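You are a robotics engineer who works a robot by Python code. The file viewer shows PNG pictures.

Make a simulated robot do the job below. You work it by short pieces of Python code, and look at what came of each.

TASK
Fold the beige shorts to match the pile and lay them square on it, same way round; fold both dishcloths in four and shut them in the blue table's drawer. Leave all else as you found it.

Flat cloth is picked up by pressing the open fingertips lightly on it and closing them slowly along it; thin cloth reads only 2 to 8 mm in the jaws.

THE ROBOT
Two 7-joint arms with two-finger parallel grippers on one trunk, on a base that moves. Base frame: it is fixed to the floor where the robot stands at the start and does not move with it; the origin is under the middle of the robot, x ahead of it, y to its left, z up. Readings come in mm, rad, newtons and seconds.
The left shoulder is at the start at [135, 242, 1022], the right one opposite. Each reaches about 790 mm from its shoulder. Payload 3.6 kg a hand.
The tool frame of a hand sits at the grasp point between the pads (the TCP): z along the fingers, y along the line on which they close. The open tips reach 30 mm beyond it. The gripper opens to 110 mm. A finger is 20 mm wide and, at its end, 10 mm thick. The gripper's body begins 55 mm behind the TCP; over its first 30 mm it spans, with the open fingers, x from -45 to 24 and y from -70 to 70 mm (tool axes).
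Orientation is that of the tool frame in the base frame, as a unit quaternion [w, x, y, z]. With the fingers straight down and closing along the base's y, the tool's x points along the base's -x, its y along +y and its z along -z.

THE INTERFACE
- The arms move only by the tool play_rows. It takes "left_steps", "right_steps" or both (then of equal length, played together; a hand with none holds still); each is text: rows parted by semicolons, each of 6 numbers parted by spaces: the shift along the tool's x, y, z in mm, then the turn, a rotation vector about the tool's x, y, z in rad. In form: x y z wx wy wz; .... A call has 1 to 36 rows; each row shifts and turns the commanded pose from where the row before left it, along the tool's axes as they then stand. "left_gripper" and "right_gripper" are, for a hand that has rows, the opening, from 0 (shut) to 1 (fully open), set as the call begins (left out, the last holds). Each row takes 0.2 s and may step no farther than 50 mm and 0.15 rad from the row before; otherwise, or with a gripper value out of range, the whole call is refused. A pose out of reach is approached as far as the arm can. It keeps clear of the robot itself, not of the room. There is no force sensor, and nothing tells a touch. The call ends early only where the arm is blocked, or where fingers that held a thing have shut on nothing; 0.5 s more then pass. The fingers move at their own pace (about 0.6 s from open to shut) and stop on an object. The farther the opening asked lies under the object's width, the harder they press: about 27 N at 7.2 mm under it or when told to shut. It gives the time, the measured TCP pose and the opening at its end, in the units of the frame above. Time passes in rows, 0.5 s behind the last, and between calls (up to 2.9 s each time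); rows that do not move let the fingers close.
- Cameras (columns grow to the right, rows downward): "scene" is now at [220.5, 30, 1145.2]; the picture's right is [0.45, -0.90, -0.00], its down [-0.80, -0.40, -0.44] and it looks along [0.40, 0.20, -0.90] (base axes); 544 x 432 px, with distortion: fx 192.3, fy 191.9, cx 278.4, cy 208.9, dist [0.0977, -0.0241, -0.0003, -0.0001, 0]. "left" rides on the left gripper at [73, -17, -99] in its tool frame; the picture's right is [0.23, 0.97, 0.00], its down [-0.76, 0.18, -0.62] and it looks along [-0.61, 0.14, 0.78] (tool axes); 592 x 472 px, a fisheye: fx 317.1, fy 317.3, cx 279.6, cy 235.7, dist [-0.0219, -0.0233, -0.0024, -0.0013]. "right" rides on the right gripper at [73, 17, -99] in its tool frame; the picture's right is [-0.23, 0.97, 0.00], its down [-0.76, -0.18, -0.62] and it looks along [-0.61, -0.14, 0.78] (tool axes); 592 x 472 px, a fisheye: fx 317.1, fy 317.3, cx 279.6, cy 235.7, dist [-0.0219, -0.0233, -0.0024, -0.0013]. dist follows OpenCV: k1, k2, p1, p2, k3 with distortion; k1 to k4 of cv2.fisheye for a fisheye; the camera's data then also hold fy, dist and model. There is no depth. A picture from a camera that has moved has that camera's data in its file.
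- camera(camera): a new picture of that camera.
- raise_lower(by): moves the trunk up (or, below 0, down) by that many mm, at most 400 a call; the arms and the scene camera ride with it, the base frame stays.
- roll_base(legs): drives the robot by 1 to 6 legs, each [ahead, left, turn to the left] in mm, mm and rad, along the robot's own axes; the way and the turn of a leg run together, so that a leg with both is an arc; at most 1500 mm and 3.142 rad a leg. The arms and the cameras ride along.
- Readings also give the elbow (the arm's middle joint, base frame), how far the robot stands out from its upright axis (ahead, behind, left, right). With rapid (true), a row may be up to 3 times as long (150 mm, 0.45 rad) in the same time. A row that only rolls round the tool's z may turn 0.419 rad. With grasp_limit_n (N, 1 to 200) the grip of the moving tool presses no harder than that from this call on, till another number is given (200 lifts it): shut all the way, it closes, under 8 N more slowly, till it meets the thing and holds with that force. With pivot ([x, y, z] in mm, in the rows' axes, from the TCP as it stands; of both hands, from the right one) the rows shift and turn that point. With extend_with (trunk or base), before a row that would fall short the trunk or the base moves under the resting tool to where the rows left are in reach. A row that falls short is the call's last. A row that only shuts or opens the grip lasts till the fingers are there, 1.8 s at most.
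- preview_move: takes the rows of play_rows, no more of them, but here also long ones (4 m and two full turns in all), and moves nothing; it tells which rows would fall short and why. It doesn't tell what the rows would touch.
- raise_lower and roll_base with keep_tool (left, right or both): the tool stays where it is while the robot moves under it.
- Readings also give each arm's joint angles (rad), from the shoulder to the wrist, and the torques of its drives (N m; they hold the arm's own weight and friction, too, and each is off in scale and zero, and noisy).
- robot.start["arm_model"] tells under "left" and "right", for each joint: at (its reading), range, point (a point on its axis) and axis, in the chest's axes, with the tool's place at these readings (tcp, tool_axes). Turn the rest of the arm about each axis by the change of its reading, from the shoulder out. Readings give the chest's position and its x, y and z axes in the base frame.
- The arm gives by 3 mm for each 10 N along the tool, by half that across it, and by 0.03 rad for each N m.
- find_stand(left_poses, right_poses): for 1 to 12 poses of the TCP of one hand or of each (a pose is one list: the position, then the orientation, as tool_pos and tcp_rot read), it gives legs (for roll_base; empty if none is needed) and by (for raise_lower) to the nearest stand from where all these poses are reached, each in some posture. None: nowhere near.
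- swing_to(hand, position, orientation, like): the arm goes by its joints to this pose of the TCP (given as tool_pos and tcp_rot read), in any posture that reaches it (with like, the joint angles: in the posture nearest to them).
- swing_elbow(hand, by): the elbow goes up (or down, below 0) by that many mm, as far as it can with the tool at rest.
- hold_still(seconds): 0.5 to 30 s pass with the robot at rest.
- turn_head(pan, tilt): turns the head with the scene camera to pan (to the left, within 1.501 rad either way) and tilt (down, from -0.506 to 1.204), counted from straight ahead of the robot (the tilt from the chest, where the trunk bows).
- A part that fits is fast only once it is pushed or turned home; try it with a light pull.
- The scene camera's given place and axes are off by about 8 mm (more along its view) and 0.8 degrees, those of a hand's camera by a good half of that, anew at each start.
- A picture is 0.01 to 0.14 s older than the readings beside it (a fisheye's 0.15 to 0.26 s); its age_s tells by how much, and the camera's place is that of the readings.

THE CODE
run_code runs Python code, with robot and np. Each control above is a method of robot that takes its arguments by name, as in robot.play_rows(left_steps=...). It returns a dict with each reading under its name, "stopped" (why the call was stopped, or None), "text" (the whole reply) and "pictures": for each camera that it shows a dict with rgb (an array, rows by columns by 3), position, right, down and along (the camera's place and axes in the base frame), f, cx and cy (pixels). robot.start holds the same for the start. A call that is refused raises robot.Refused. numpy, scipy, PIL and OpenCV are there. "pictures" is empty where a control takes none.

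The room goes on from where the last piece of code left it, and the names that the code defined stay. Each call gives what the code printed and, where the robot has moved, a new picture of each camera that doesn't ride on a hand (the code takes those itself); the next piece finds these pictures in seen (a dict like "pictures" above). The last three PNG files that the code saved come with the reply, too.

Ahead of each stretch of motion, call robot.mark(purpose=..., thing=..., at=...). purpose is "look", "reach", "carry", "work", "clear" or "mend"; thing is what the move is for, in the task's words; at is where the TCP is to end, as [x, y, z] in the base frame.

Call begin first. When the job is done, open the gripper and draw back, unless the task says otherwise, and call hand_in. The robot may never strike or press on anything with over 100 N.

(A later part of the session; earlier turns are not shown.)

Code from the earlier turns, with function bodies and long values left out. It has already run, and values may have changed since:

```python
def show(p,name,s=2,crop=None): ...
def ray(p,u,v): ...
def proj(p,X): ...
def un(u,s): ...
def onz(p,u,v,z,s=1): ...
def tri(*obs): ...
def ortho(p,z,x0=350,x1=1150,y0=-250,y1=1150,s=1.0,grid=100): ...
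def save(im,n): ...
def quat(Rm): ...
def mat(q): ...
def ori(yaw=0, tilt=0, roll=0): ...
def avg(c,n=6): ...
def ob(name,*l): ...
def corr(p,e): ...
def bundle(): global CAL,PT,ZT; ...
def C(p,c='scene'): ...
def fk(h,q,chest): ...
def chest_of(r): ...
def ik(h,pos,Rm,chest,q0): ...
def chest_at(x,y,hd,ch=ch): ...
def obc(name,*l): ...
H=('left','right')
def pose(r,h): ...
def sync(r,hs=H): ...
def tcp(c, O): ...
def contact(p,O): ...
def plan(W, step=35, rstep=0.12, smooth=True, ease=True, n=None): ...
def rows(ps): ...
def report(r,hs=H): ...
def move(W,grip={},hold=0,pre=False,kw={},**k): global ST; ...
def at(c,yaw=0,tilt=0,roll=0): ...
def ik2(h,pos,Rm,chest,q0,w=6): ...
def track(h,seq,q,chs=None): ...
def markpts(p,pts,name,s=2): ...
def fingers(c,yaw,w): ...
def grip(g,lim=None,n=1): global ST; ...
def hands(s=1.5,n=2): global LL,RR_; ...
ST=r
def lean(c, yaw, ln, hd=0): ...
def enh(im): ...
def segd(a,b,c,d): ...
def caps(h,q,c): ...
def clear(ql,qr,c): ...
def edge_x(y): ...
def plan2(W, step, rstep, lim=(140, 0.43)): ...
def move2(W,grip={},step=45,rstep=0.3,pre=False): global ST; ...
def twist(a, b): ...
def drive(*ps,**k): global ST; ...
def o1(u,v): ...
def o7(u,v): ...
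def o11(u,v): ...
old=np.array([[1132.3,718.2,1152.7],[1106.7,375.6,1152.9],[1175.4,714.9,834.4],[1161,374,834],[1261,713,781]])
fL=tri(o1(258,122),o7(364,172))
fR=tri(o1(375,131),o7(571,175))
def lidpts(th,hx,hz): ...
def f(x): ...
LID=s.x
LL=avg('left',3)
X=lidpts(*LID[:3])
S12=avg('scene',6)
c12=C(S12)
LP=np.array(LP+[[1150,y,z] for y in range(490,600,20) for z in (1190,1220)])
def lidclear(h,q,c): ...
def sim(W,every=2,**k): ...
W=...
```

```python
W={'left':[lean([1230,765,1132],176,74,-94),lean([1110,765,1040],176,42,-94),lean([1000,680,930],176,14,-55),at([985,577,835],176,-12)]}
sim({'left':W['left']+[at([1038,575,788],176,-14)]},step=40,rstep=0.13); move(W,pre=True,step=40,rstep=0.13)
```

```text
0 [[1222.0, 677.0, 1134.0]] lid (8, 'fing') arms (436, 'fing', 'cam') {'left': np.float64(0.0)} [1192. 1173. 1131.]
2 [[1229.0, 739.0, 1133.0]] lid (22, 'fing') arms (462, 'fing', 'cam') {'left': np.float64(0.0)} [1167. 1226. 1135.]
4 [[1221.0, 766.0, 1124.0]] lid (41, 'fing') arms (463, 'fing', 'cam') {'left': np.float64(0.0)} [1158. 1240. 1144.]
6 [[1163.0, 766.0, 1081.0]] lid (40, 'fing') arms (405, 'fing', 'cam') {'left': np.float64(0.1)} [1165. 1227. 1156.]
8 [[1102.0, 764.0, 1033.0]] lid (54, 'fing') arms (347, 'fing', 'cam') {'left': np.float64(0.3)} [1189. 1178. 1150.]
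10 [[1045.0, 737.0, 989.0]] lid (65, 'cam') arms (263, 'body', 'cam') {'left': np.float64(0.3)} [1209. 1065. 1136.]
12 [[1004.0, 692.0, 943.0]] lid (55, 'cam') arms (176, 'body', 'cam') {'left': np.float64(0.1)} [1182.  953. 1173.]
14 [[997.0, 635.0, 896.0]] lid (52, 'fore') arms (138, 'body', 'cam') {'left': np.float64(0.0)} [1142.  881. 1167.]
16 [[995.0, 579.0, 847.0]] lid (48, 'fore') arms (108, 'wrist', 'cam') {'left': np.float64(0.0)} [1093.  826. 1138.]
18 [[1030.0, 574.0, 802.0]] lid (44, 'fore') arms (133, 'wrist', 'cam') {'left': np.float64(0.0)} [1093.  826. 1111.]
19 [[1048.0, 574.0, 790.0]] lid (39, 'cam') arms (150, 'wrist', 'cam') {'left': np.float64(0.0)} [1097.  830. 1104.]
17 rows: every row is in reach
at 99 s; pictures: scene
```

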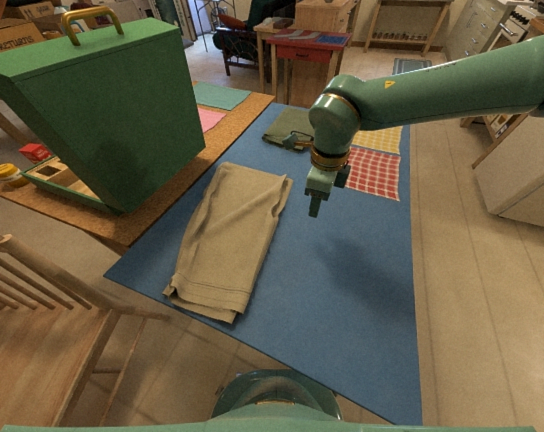

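```python
robot.mark(purpose='reach',thing='beige shorts',at=list(W['left'][-1][0]))
r=move({'left':W['left'][:3]},step=40,rstep=0.13)
print(r['left_elbow'],lidclear('left',r['left_joint angles'],chest_of(r)))
sim({'left':[at([985,577,835],176,-13),at([1038,575,788],176,-14)]},step=40)
```

```text
left tcp [996.1 689.6 961.1] tip [990.2 684.2 930.5] err [0.3 3.7 2. ] rot err 0.005 open 0.0 q [ 1.62  0.87 -1.31  2.1  -2.57  2.13  1.62] tau [12.8  1.1  7.5  0.7 -0.3 -0.2  0. ]
[1174.0, 927.0, 1097.0] (59, 'cam')
0 [[1000.0, 680.0, 930.0]] lid (60, 'cam') arms (161, 'body', 'cam') {'left': np.float64(0.1)} [1172.  929. 1171.]
2 [[995.0, 627.0, 899.0]] lid (51, 'fore') arms (135, 'body', 'cam') {'left': np.float64(0.0)} [1138.  876. 1169.]
4 [[994.0, 578.0, 848.0]] lid (49, 'fore') arms (105, 'wrist', 'cam') {'left': np.float64(0.0)} [1091.  825. 1141.]
6 [[1029.0, 574.0, 802.0]] lid (44, 'fore') arms (132, 'wrist', 'cam') {'left': np.float64(0.0)} [1092.  826. 1112.]
7 [[1048.0, 574.0, 790.0]] lid (39, 'cam') arms (151, 'wrist', 'cam') {'left': np.float64(0.0)} [1096.  830. 1105.]
at 102 s; pictures: scene
```

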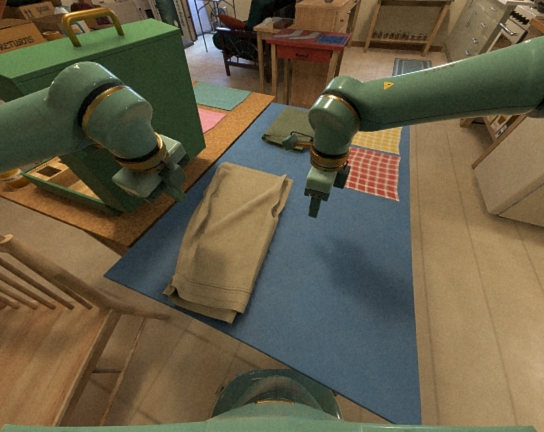

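```python
sync(ST)
W={'left':[at([980,590,850],176,-13),at([985,576,803],176,-14),at([1005,575,797],176,-14),at([1037,575,797],176,-14)]}
robot.mark(purpose='reach',thing='beige shorts',at=list(W['left'][-1][0]))
r=move(W,step=25,grip={'left':52})
print(r['left_elbow'],lidclear('left',r['left_joint angles'],chest_of(r)))
LL=avg('left',3); show(LL,'l.png',2.5,(0,0,592,330)); S12=avg('scene',3); show(S12,'s.png',5,(120,130,340,330))
```

```text
left tcp [1040.1  573.9  828.9] tip [1037.7  574.1  797.4] err [ 0.7 -0.9  0.4] rot err 0.004 open 51.6 q [ 1.57  0.5  -1.59  1.3  -2.51  1.83  1.44] tau [18.4  0.3  6.8  1.  -0.3  0.   0. ]
[1102.0, 841.0, 1063.9] (39, 'cam')
at 105 s; pictures: scene, l.png, s.png
```

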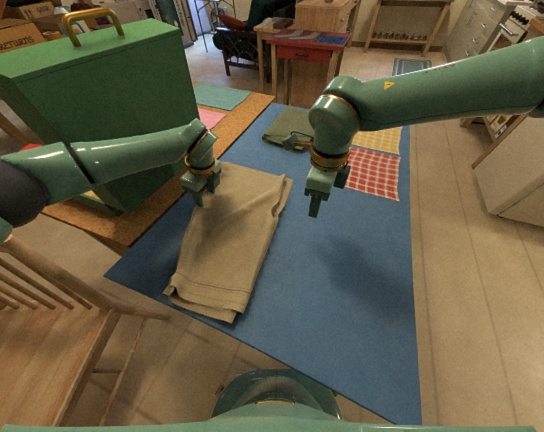

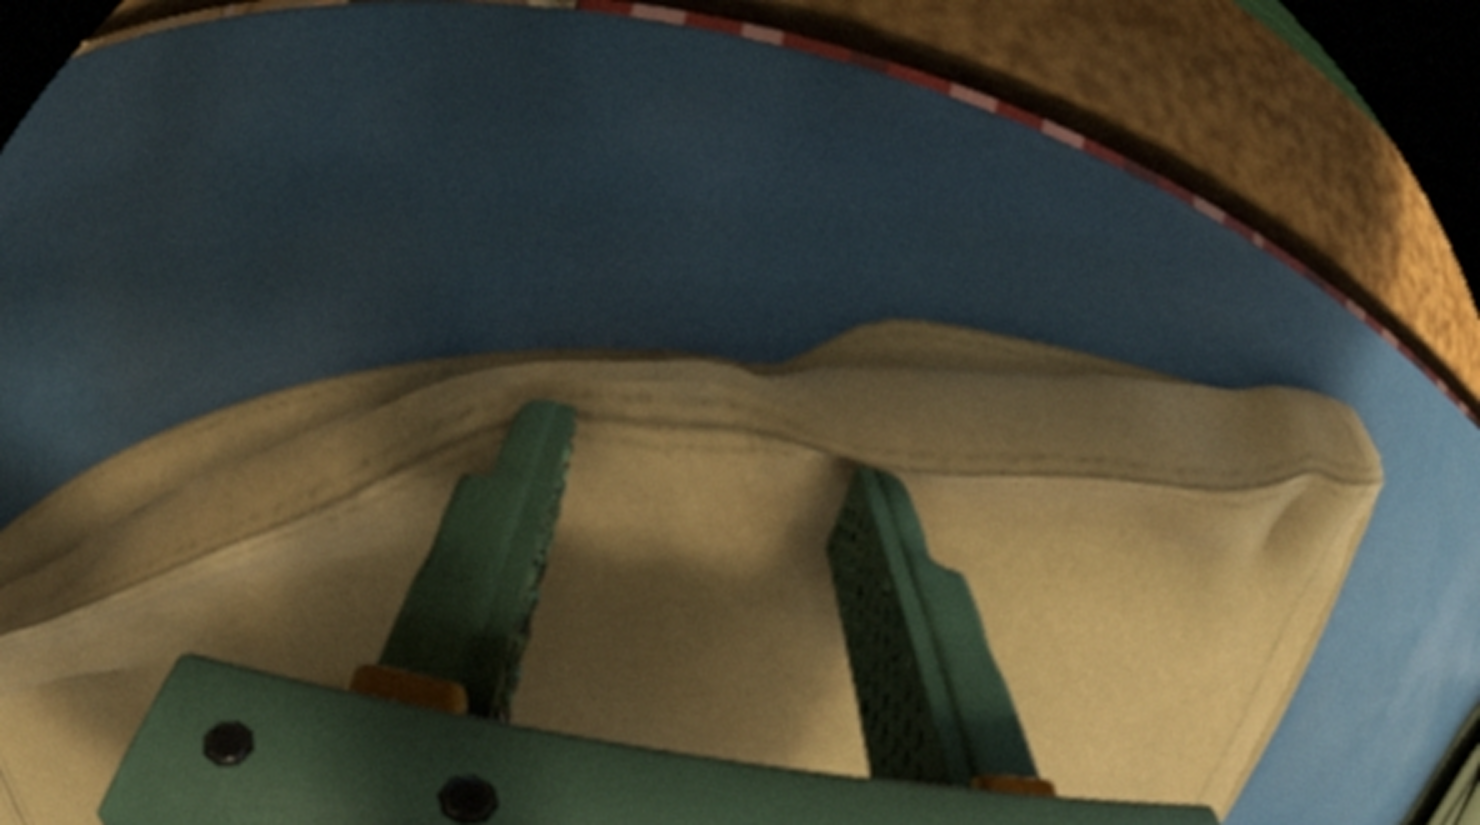

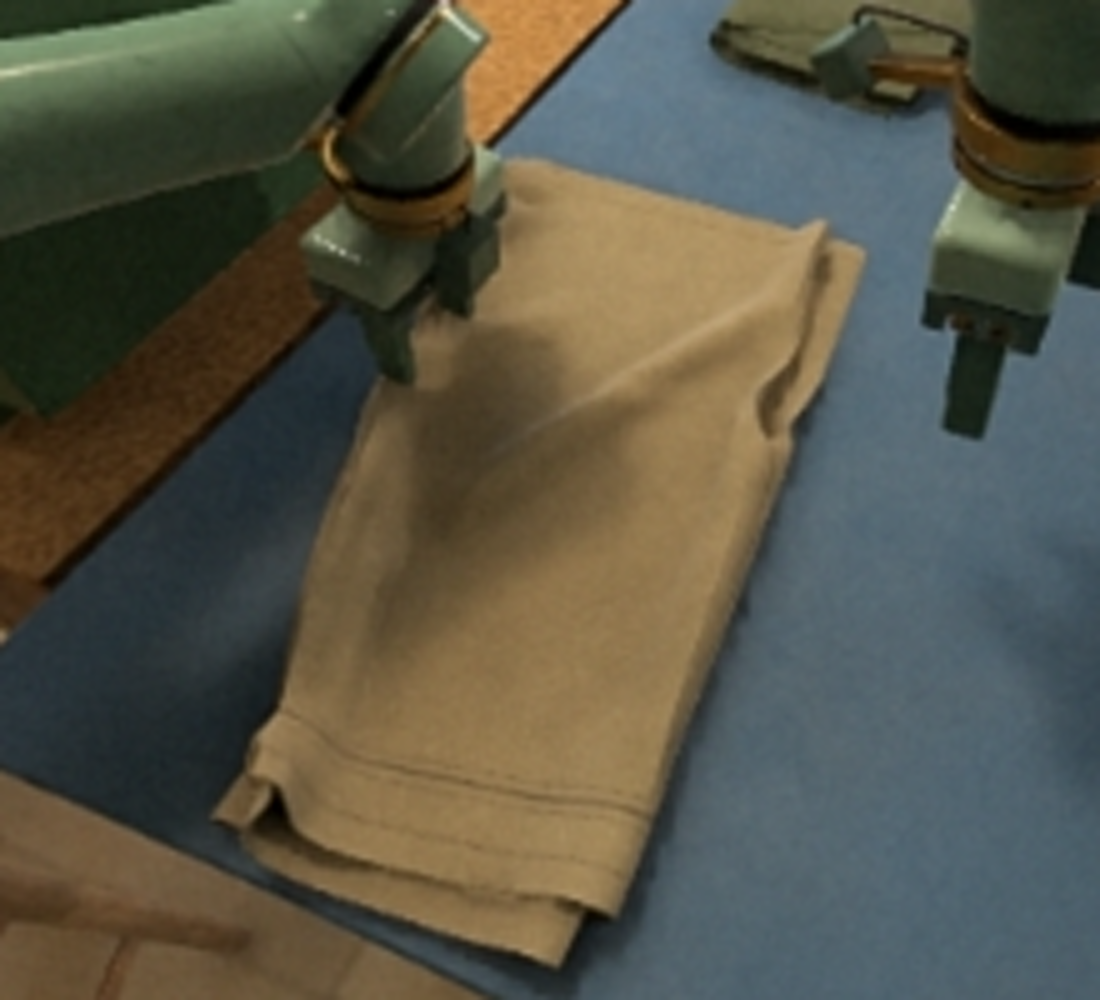

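```python
W={'left':[at([1037,575,797],176,-14),at([1038,575,794],176,-14),at([1038,575,790],176,-14)],
   'right':[at([800,589,860],176,-7),at([828,589,812],176,-8),at([828,589,791],176,-8)]}
sim(W,step=25)
robot.mark(purpose='reach',thing='beige shorts',at=list(W['right'][-1][0]))
r=move(W,step=25,grip={'right':52})
hands()
```

```text
0 [[1047.0, 574.0, 799.0], [699.0, 584.0, 904.0]] lid (39, 'cam') arms (148, 'wrist', 'cam') {'left': np.float64(0.0), 'right': np.float64(0.0)} [1098.  831. 1107.]
2 [[1047.0, 574.0, 799.0], [737.0, 586.0, 899.0]] lid (39, 'cam') arms (115, 'wrist', 'cam') {'left': np.float64(0.0), 'right': np.float64(0.0)} [1098.  830. 1110.]
4 [[1047.0, 574.0, 799.0], [786.0, 588.0, 878.0]] lid (39, 'cam') arms (72, 'wrist', 'cam') {'left': np.float64(0.0), 'right': np.float64(0.0)} [1098.  830. 1110.]
6 [[1047.0, 574.0, 799.0], [823.0, 588.0, 848.0]] lid (38, 'cam') arms (44, 'wrist', 'cam') {'left': np.float64(0.0), 'right': np.float64(0.0)} [1098.  830. 1110.]
8 [[1048.0, 574.0, 795.0], [838.0, 588.0, 804.0]] lid (38, 'cam') arms (41, 'wrist', 'cam') {'left': np.float64(0.0), 'right': np.float64(0.0)} [1097.  830. 1107.]
9 [[1048.0, 574.0, 792.0], [838.0, 588.0, 792.0]] lid (39, 'cam') arms (43, 'wrist', 'cam') {'left': np.float64(0.0), 'right': np.float64(0.0)} [1097.  830. 1106.]
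left tcp [1040.9  574.2  821.4] tip [1038.5  574.4  789.9] err [ 0.5 -0.6 -0.1] rot err 0.004 open 51.6 q [ 1.56  0.5  -1.59  1.29 -2.52  1.82  1.45] tau [18.1  0.9  6.8  0.9 -0.2 -0.  -0. ]
right tcp [831.9 590.9 824.4] tip [826.2 591.3 793.3] err [-1.8  2.3  2.3] rot err 0.001 open 50.4 q [ 1.78  0.09 -1.95  1.36 -1.85  1.25 -0.26] tau [15.1  0.   6.9 -1.9  0.3 -0.1 -0. ]
at 108 s; pictures: scene, h.png
```

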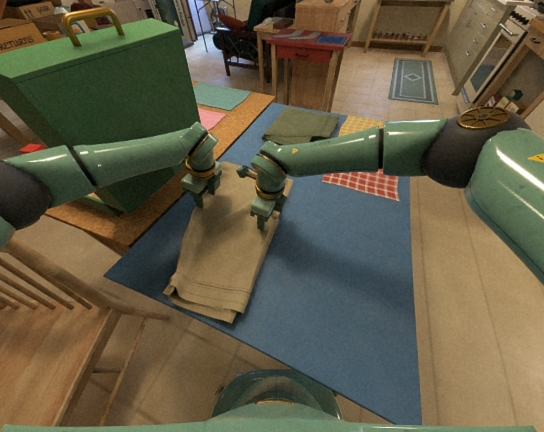

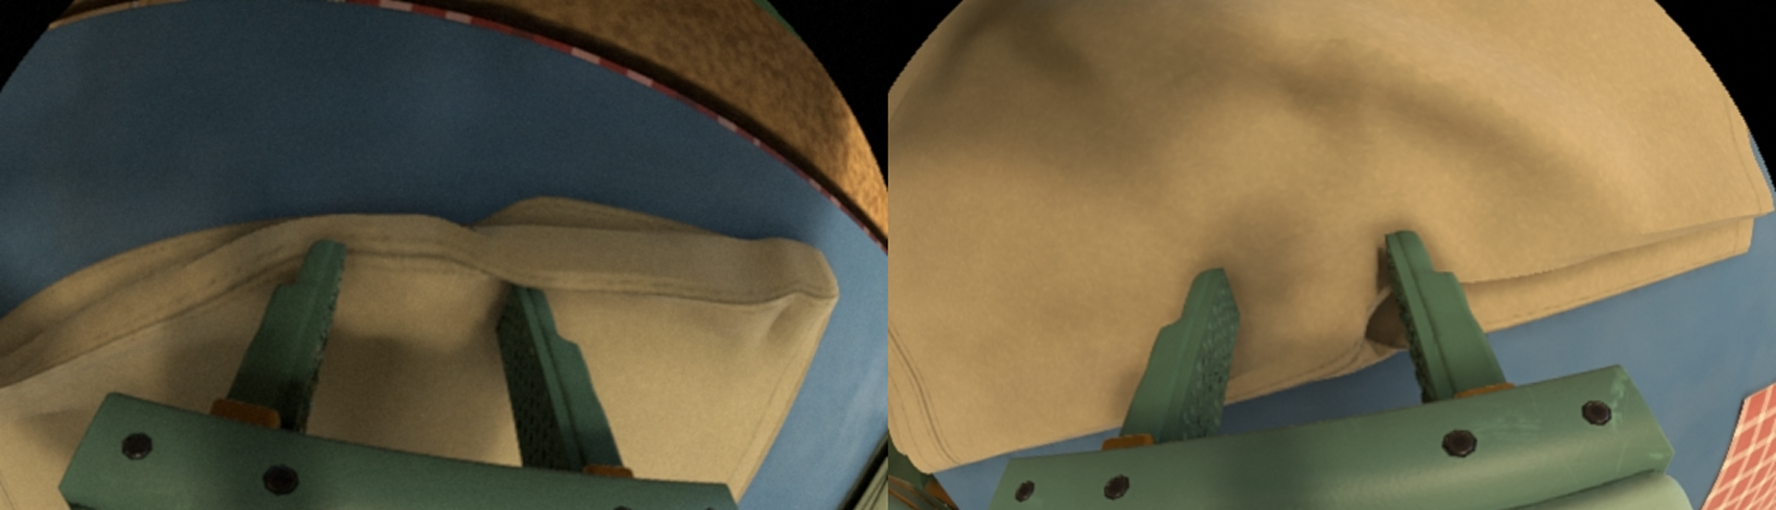

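```python
r=move({'left':[at([1038,575,785],176,-14)],'right':[at([831,587,784],176,-8)]},step=25)
```

```text
left tcp [1040.7  574.2  817.7] tip [1038.3  574.4  786.2] err [ 0.3 -0.6  1.2] rot err 0.005 open 51.6 q [ 1.55  0.49 -1.59  1.28 -2.52  1.81  1.45] tau [16.   0.9  6.   1.4  0.   0.   0. ]
right tcp [833.8 589.8 819. ] tip [828.  590.2 787.9] err [-2.9  3.2  3.9] rot err 0.003 open 50.3 q [ 1.77  0.08 -1.95  1.34 -1.84  1.25 -0.27] tau [14.  -0.1  5.3 -1.5  0.  -0.2 -0. ]
at 108 s; pictures: scene
```

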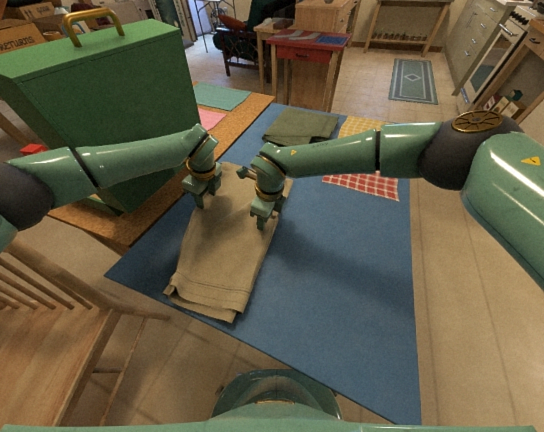

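```python
robot.mark(purpose='work',thing='beige shorts',at=list(at([831,587,782],176,-8)[0]))
r=move({'left':[at([1038,575,783],176,-14)],'right':[at([831,587,782],176,-8)]},step=25)
r=grip({'left':0,'right':0},lim=7)
hands(); S12=avg('scene',3); show(S12,'s.png',5,(120,130,340,330))
```

```text
left tcp [1040.7  573.9  817.3] tip [1038.3  574.   785.8] err [ 0.3 -0.9  2.8] rot err 0.006 open 51.6 q [ 1.55  0.49 -1.59  1.27 -2.52  1.8   1.45] tau [15.5  0.1  5.7  0.8  0.1 -0.  -0.1]
right tcp [833.7 589.9 818.9] tip [827.9 590.3 787.8] err [-3.   3.3  5.8] rot err 0.003 open 50.3 q [ 1.77  0.07 -1.95  1.34 -1.84  1.25 -0.27] tau [12.5 -0.6  4.7 -1.7  0.1 -0.2 -0.1]
left tcp [1040.4  573.9  817.2] tip [1038.   574.   785.7] err [-0.  -0.9  2.7] rot err 0.008 open 12.2 q [ 1.55  0.49 -1.59  1.28 -2.52  1.8   1.46] tau [15.7  1.2  5.4  0.7 -0.1  0.  -0.1]
right tcp [834.5 589.9 818.6] tip [828.8 590.3 787.5] err [-2.2  3.3  5.5] rot err 0.004 open 4.6 q [ 1.77  0.07 -1.95  1.33 -1.84  1.25 -0.28] tau [12.6 -0.2  4.6 -1.5  0.  -0.2 -0.1]
dt 4.3
at 113 s; pictures: scene, h.png, s.png
```

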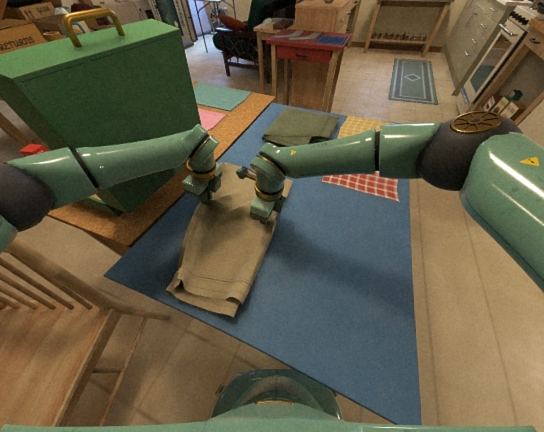

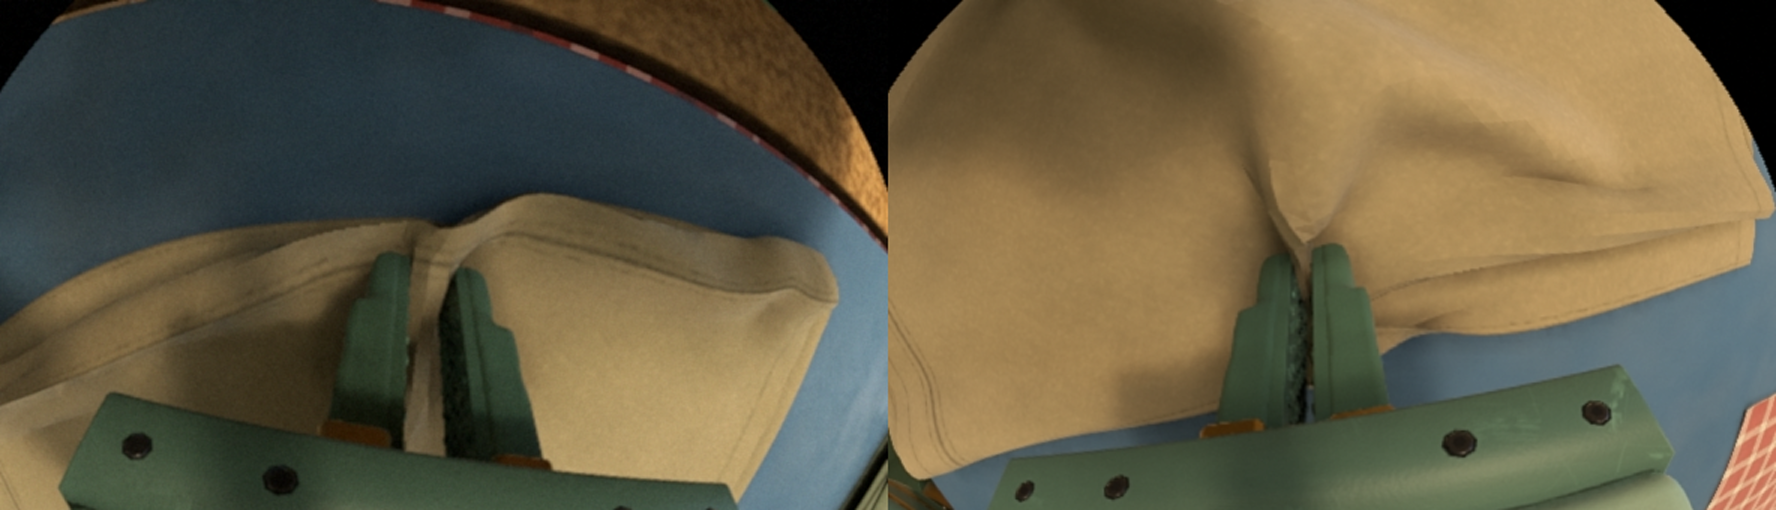

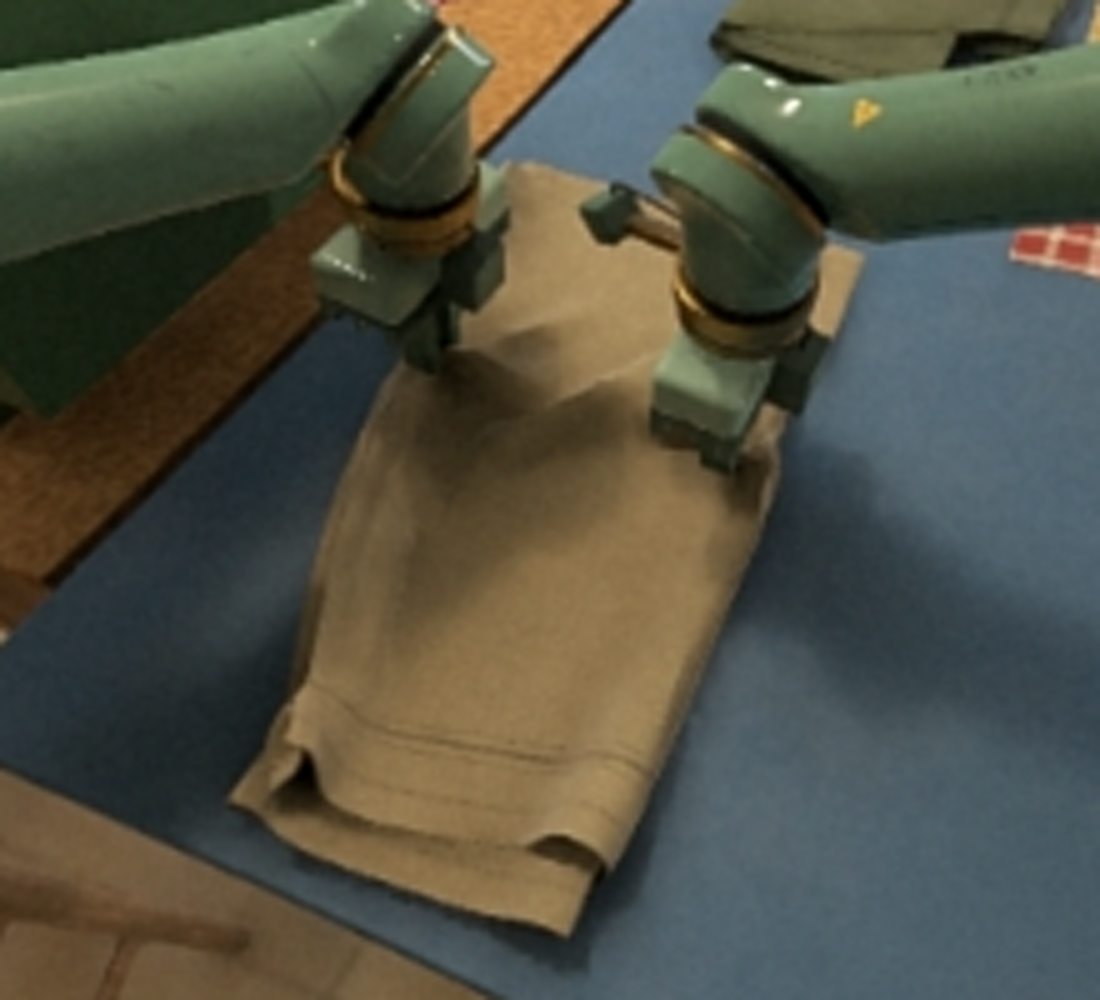

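```python
r=grip({'left':0,'right':0},lim=200)
LL=avg('left',4); RR_=avg('right',4)
show(LL,'l.png',5,(150,90,450,280)); show(RR_,'r.png',5,(150,90,450,280))
```

```text
left tcp [1040.6  574.1  817.2] tip [1038.1  574.2  785.7] err [ 0.2 -0.7  2.7] rot err 0.002 open 9.8 q [ 1.55  0.49 -1.59  1.28 -2.52  1.8   1.44] tau [15.7  1.2  5.4  0.6 -0.2  0.  -0. ]
right tcp [834.5 589.9 818.6] tip [828.8 590.3 787.5] err [-2.2  3.3  5.5] rot err 0.004 open 4.6 q [ 1.77  0.07 -1.95  1.33 -1.84  1.25 -0.28] tau [13.   0.   4.8 -1.3  0.  -0.2 -0. ]
dt 1.2
at 114 s; pictures: scene, l.png, r.png
```

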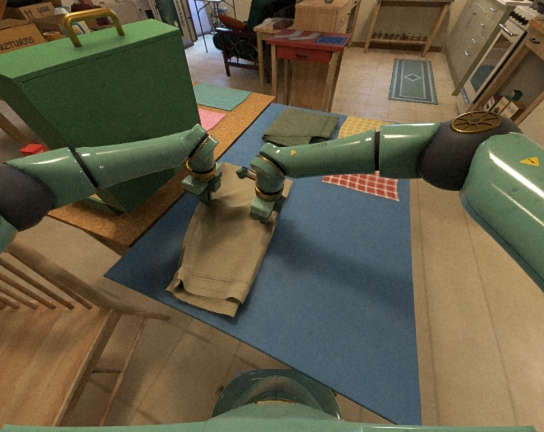

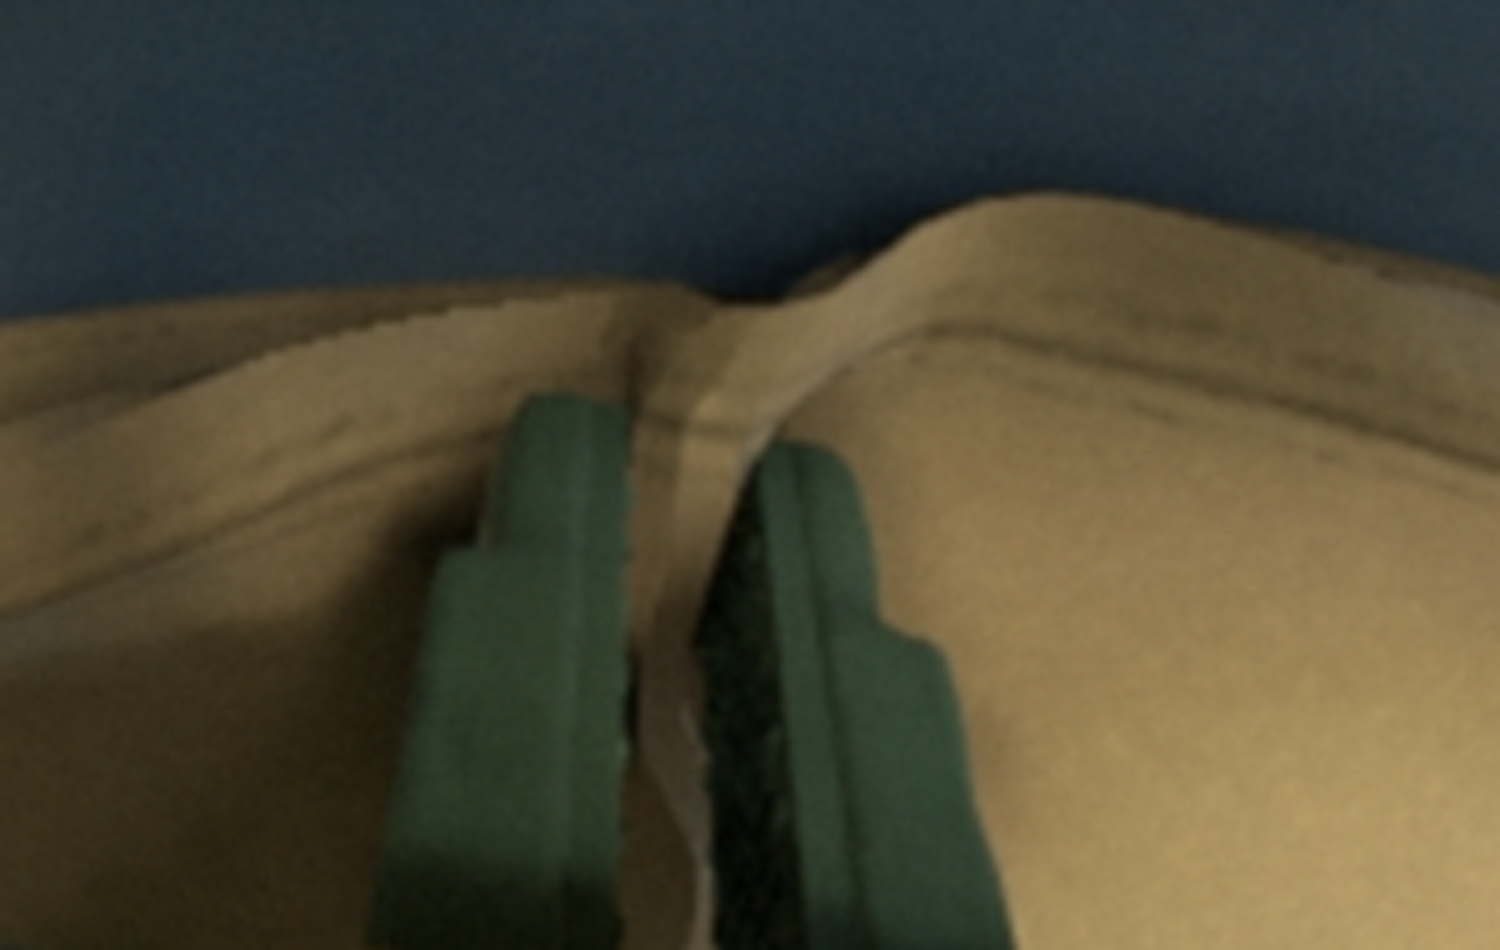

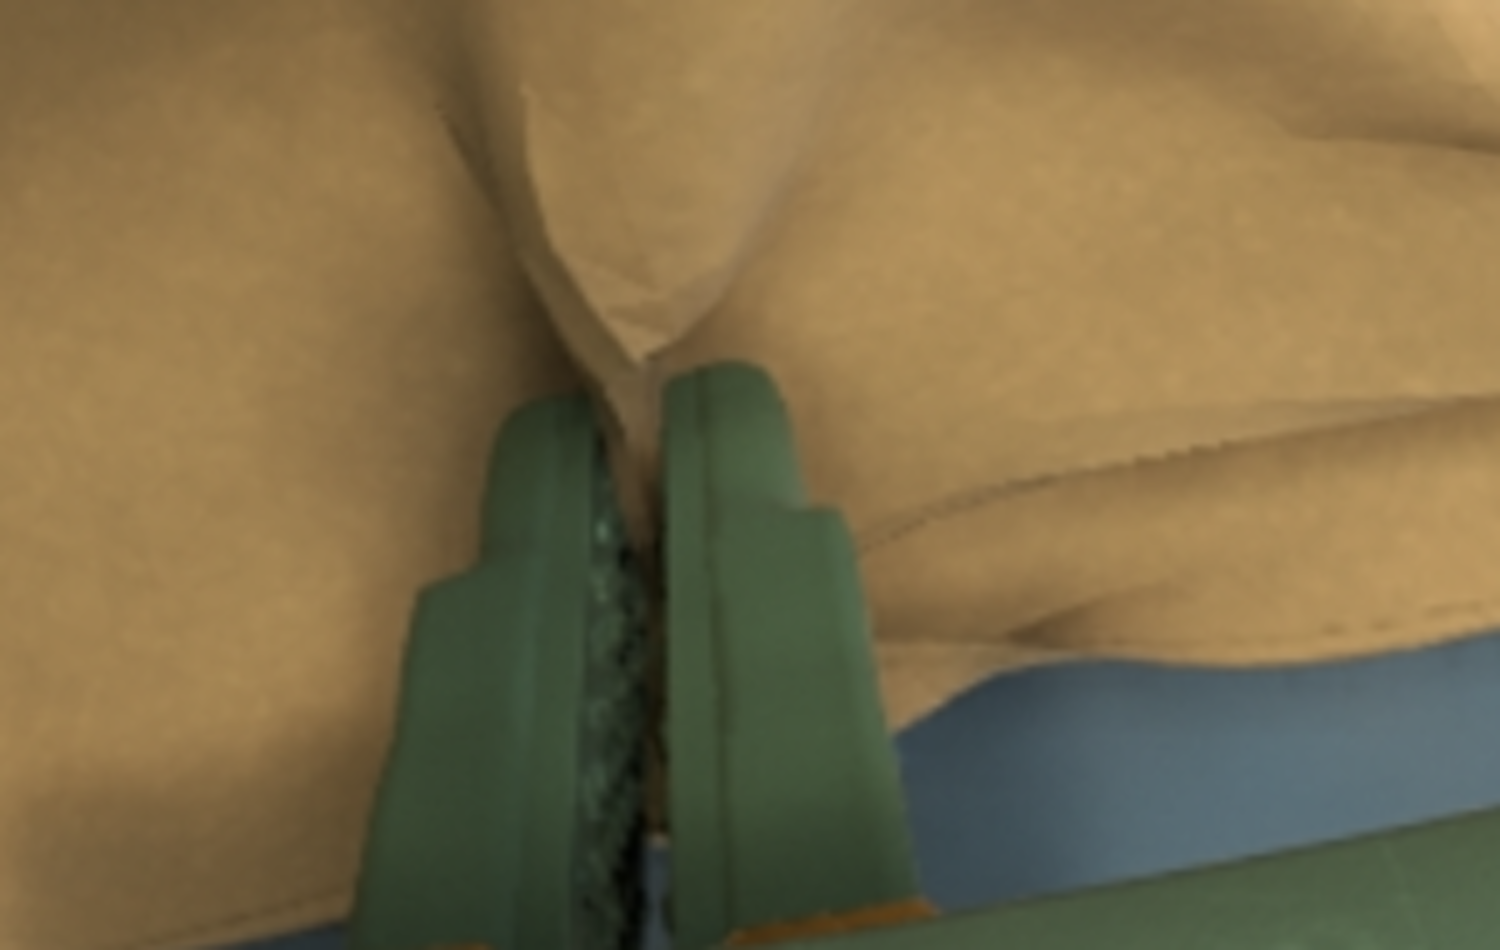

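```python
W={'left':[at([1030,575,870],176,-14)],'right':[at([824,587,870],176,-9)]}
sim(W,step=20,every=3)
robot.mark(purpose='carry',thing='beige shorts',at=list(W['right'][-1][0]))
r=move(W,step=20)
hands(); S12=avg('scene',3); show(S12,'s.png',5,(120,110,340,310))
```

```text
0 [[1048.0, 574.0, 785.0], [841.0, 586.0, 783.0]] lid (40, 'cam') arms (41, 'wrist', 'cam') {'left': np.float64(0.0), 'right': np.float64(0.0)} [1095.  830. 1099.]
3 [[1044.0, 574.0, 829.0], [837.0, 586.0, 827.0]] lid (37, 'cam') arms (41, 'wrist', 'cam') {'left': np.float64(0.0), 'right': np.float64(0.0)} [1099.  833. 1127.]
6 [[1040.0, 574.0, 872.0], [834.0, 586.0, 872.0]] lid (34, 'fore') arms (42, 'wrist', 'cam') {'left': np.float64(0.0), 'right': np.float64(0.0)} [1101.  836. 1152.]
left tcp [1032.8  573.6  901.1] tip [1030.3  573.9  869.6] err [ 0.4 -1.2 -0.4] rot err 0.004 open 9.8 q [ 1.72  0.52 -1.6   1.37 -2.47  1.97  1.39] tau [18.3  0.2  7.3  0.4 -0.4 -0.1 -0. ]
right tcp [827.2 589.4 902.4] tip [821.9 589.6 871.2] err [-2.   2.8  1.2] rot err 0.008 open 4.3 q [ 1.93  0.14 -1.88  1.46 -1.78  1.36 -0.3 ] tau [16.5  0.7  7.9 -2.2  0.2 -0.1  0. ]
at 116 s; pictures: scene, h.png, s.png
```

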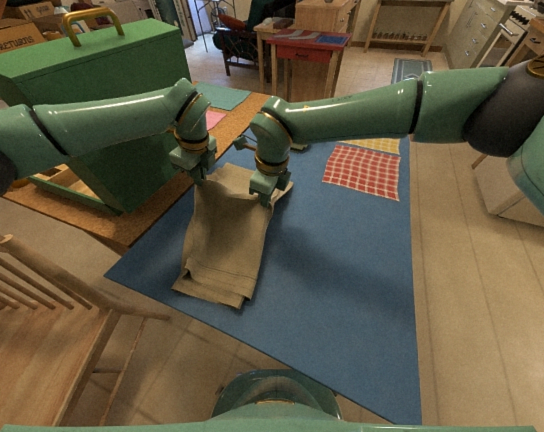

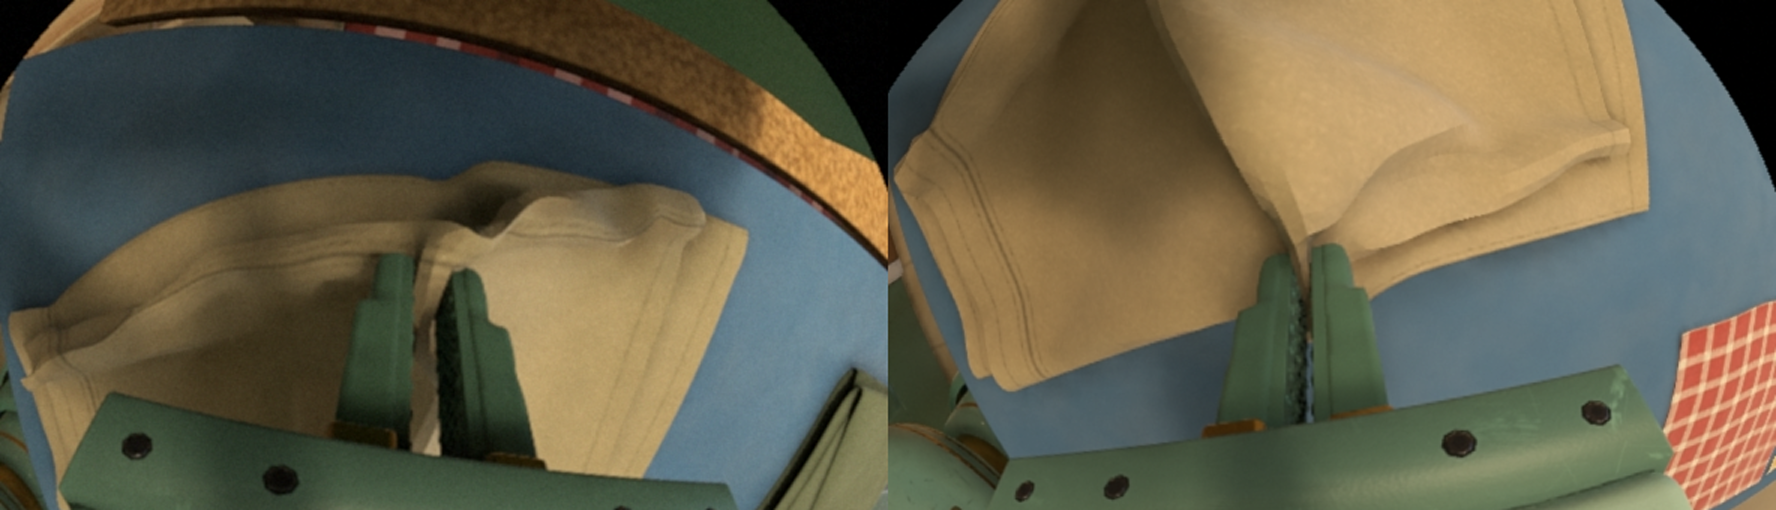

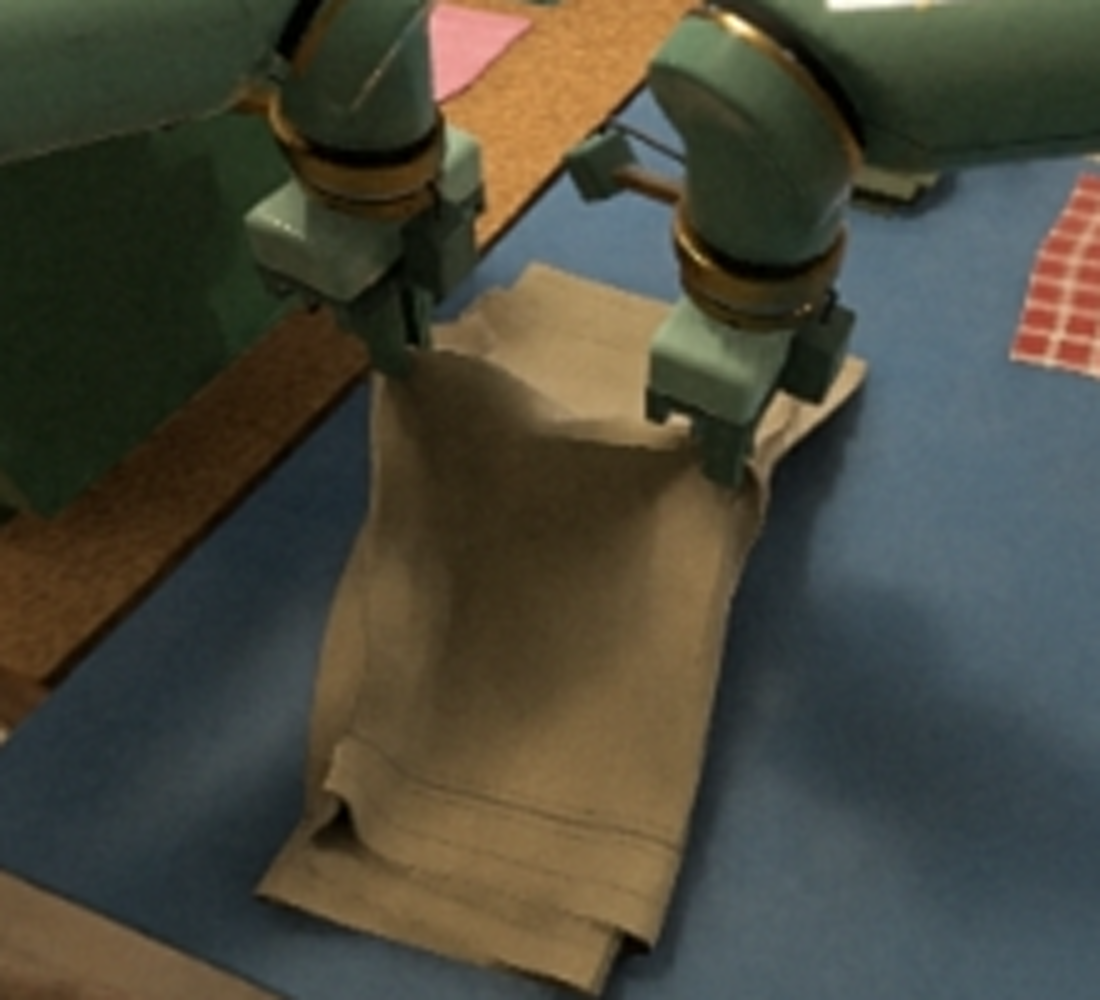

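```python
robot.mark(purpose='mend',thing='beige shorts',at=list(at([1016,575,792],176,-14)[0]))
r=move({'left':[at([1016,575,793],176,-14)],'right':[at([826,587,791],176,-9)]},step=20)
r=grip({'left':54,'right':54})
r=move({'left':[at([1016,575,825],176,-14),at([1046,575,838],176,-15)],'right':[at([826,587,825],176,-9),at([803,590,838],176,-8)]},step=22)
print(lidclear('left',r['left_joint angles'],chest_of(r)))
hands(n=3); S12=avg('scene',3); show(S12,'s.png',5,(120,130,340,330))
k3=dict(x0=770,x1=1120,y0=450,y1=750,s=3,grid=25)
save(np.hstack([ortho(C(LL,'left'),786,**k3),ortho(C(RR_,'right'),792,**k3)]),'a.png')
```

```text
left tcp [1018.5  574.4  824.4] tip [1016.1  574.4  792.9] err [ 0.1 -0.4 -0.1] rot err 0.007 open 9.8 q [ 1.57  0.47 -1.6   1.32 -2.52  1.84  1.5 ] tau [16.6  1.   6.6  1.1 -0.2 -0.1  0. ]
right tcp [828.7 588.5 824.6] tip [823.6 588.8 793.4] err [-2.5  1.9  2.4] rot err 0.006 open 4.2 q [ 1.78  0.11 -1.94  1.38 -1.85  1.23 -0.26] tau [14.5  1.   6.6 -1.6  0.2 -0.2 -0.1]
left tcp [1018.6  574.5  824.3] tip [1016.2  574.5  792.8] err [ 0.2 -0.3 -0.2] rot err 0.005 open 53.5 q [ 1.57  0.47 -1.6   1.32 -2.52  1.84  1.5 ] tau [18.2  0.2  6.9  0.8 -0.2  0.  -0. ]
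right tcp [828.7 588.8 823.9] tip [823.6 589.1 792.7] err [-2.5  2.2  1.7] rot err 0.004 open 53.8 q [ 1.78  0.11 -1.94  1.38 -1.85  1.23 -0.26] tau [14.9 -0.   6.3 -1.4  0.2 -0.2  0. ]
dt 0.8
left tcp [1048.3  573.7  869.5] tip [1046.3  573.9  837.9] err [ 0.4 -1.2 -0.1] rot err 0.003 open 53.6 q [ 1.66  0.53 -1.61  1.34 -2.49  1.9   1.4 ] tau [18.3 -0.   7.   0.6 -0.3 -0.   0. ]
right tcp [806.  591.5 871.1] tip [800.4 592.  840. ] err [-2.7  1.9  2. ] rot err 0.006 open 53.9 q [ 1.89  0.19 -1.92  1.52 -1.82  1.31 -0.26] tau [15.6  0.6  7.1 -1.9  0.2 -0.2 -0.1]
(26, 'cam')
at 120 s; pictures: scene, h.png, s.png, a.png
```

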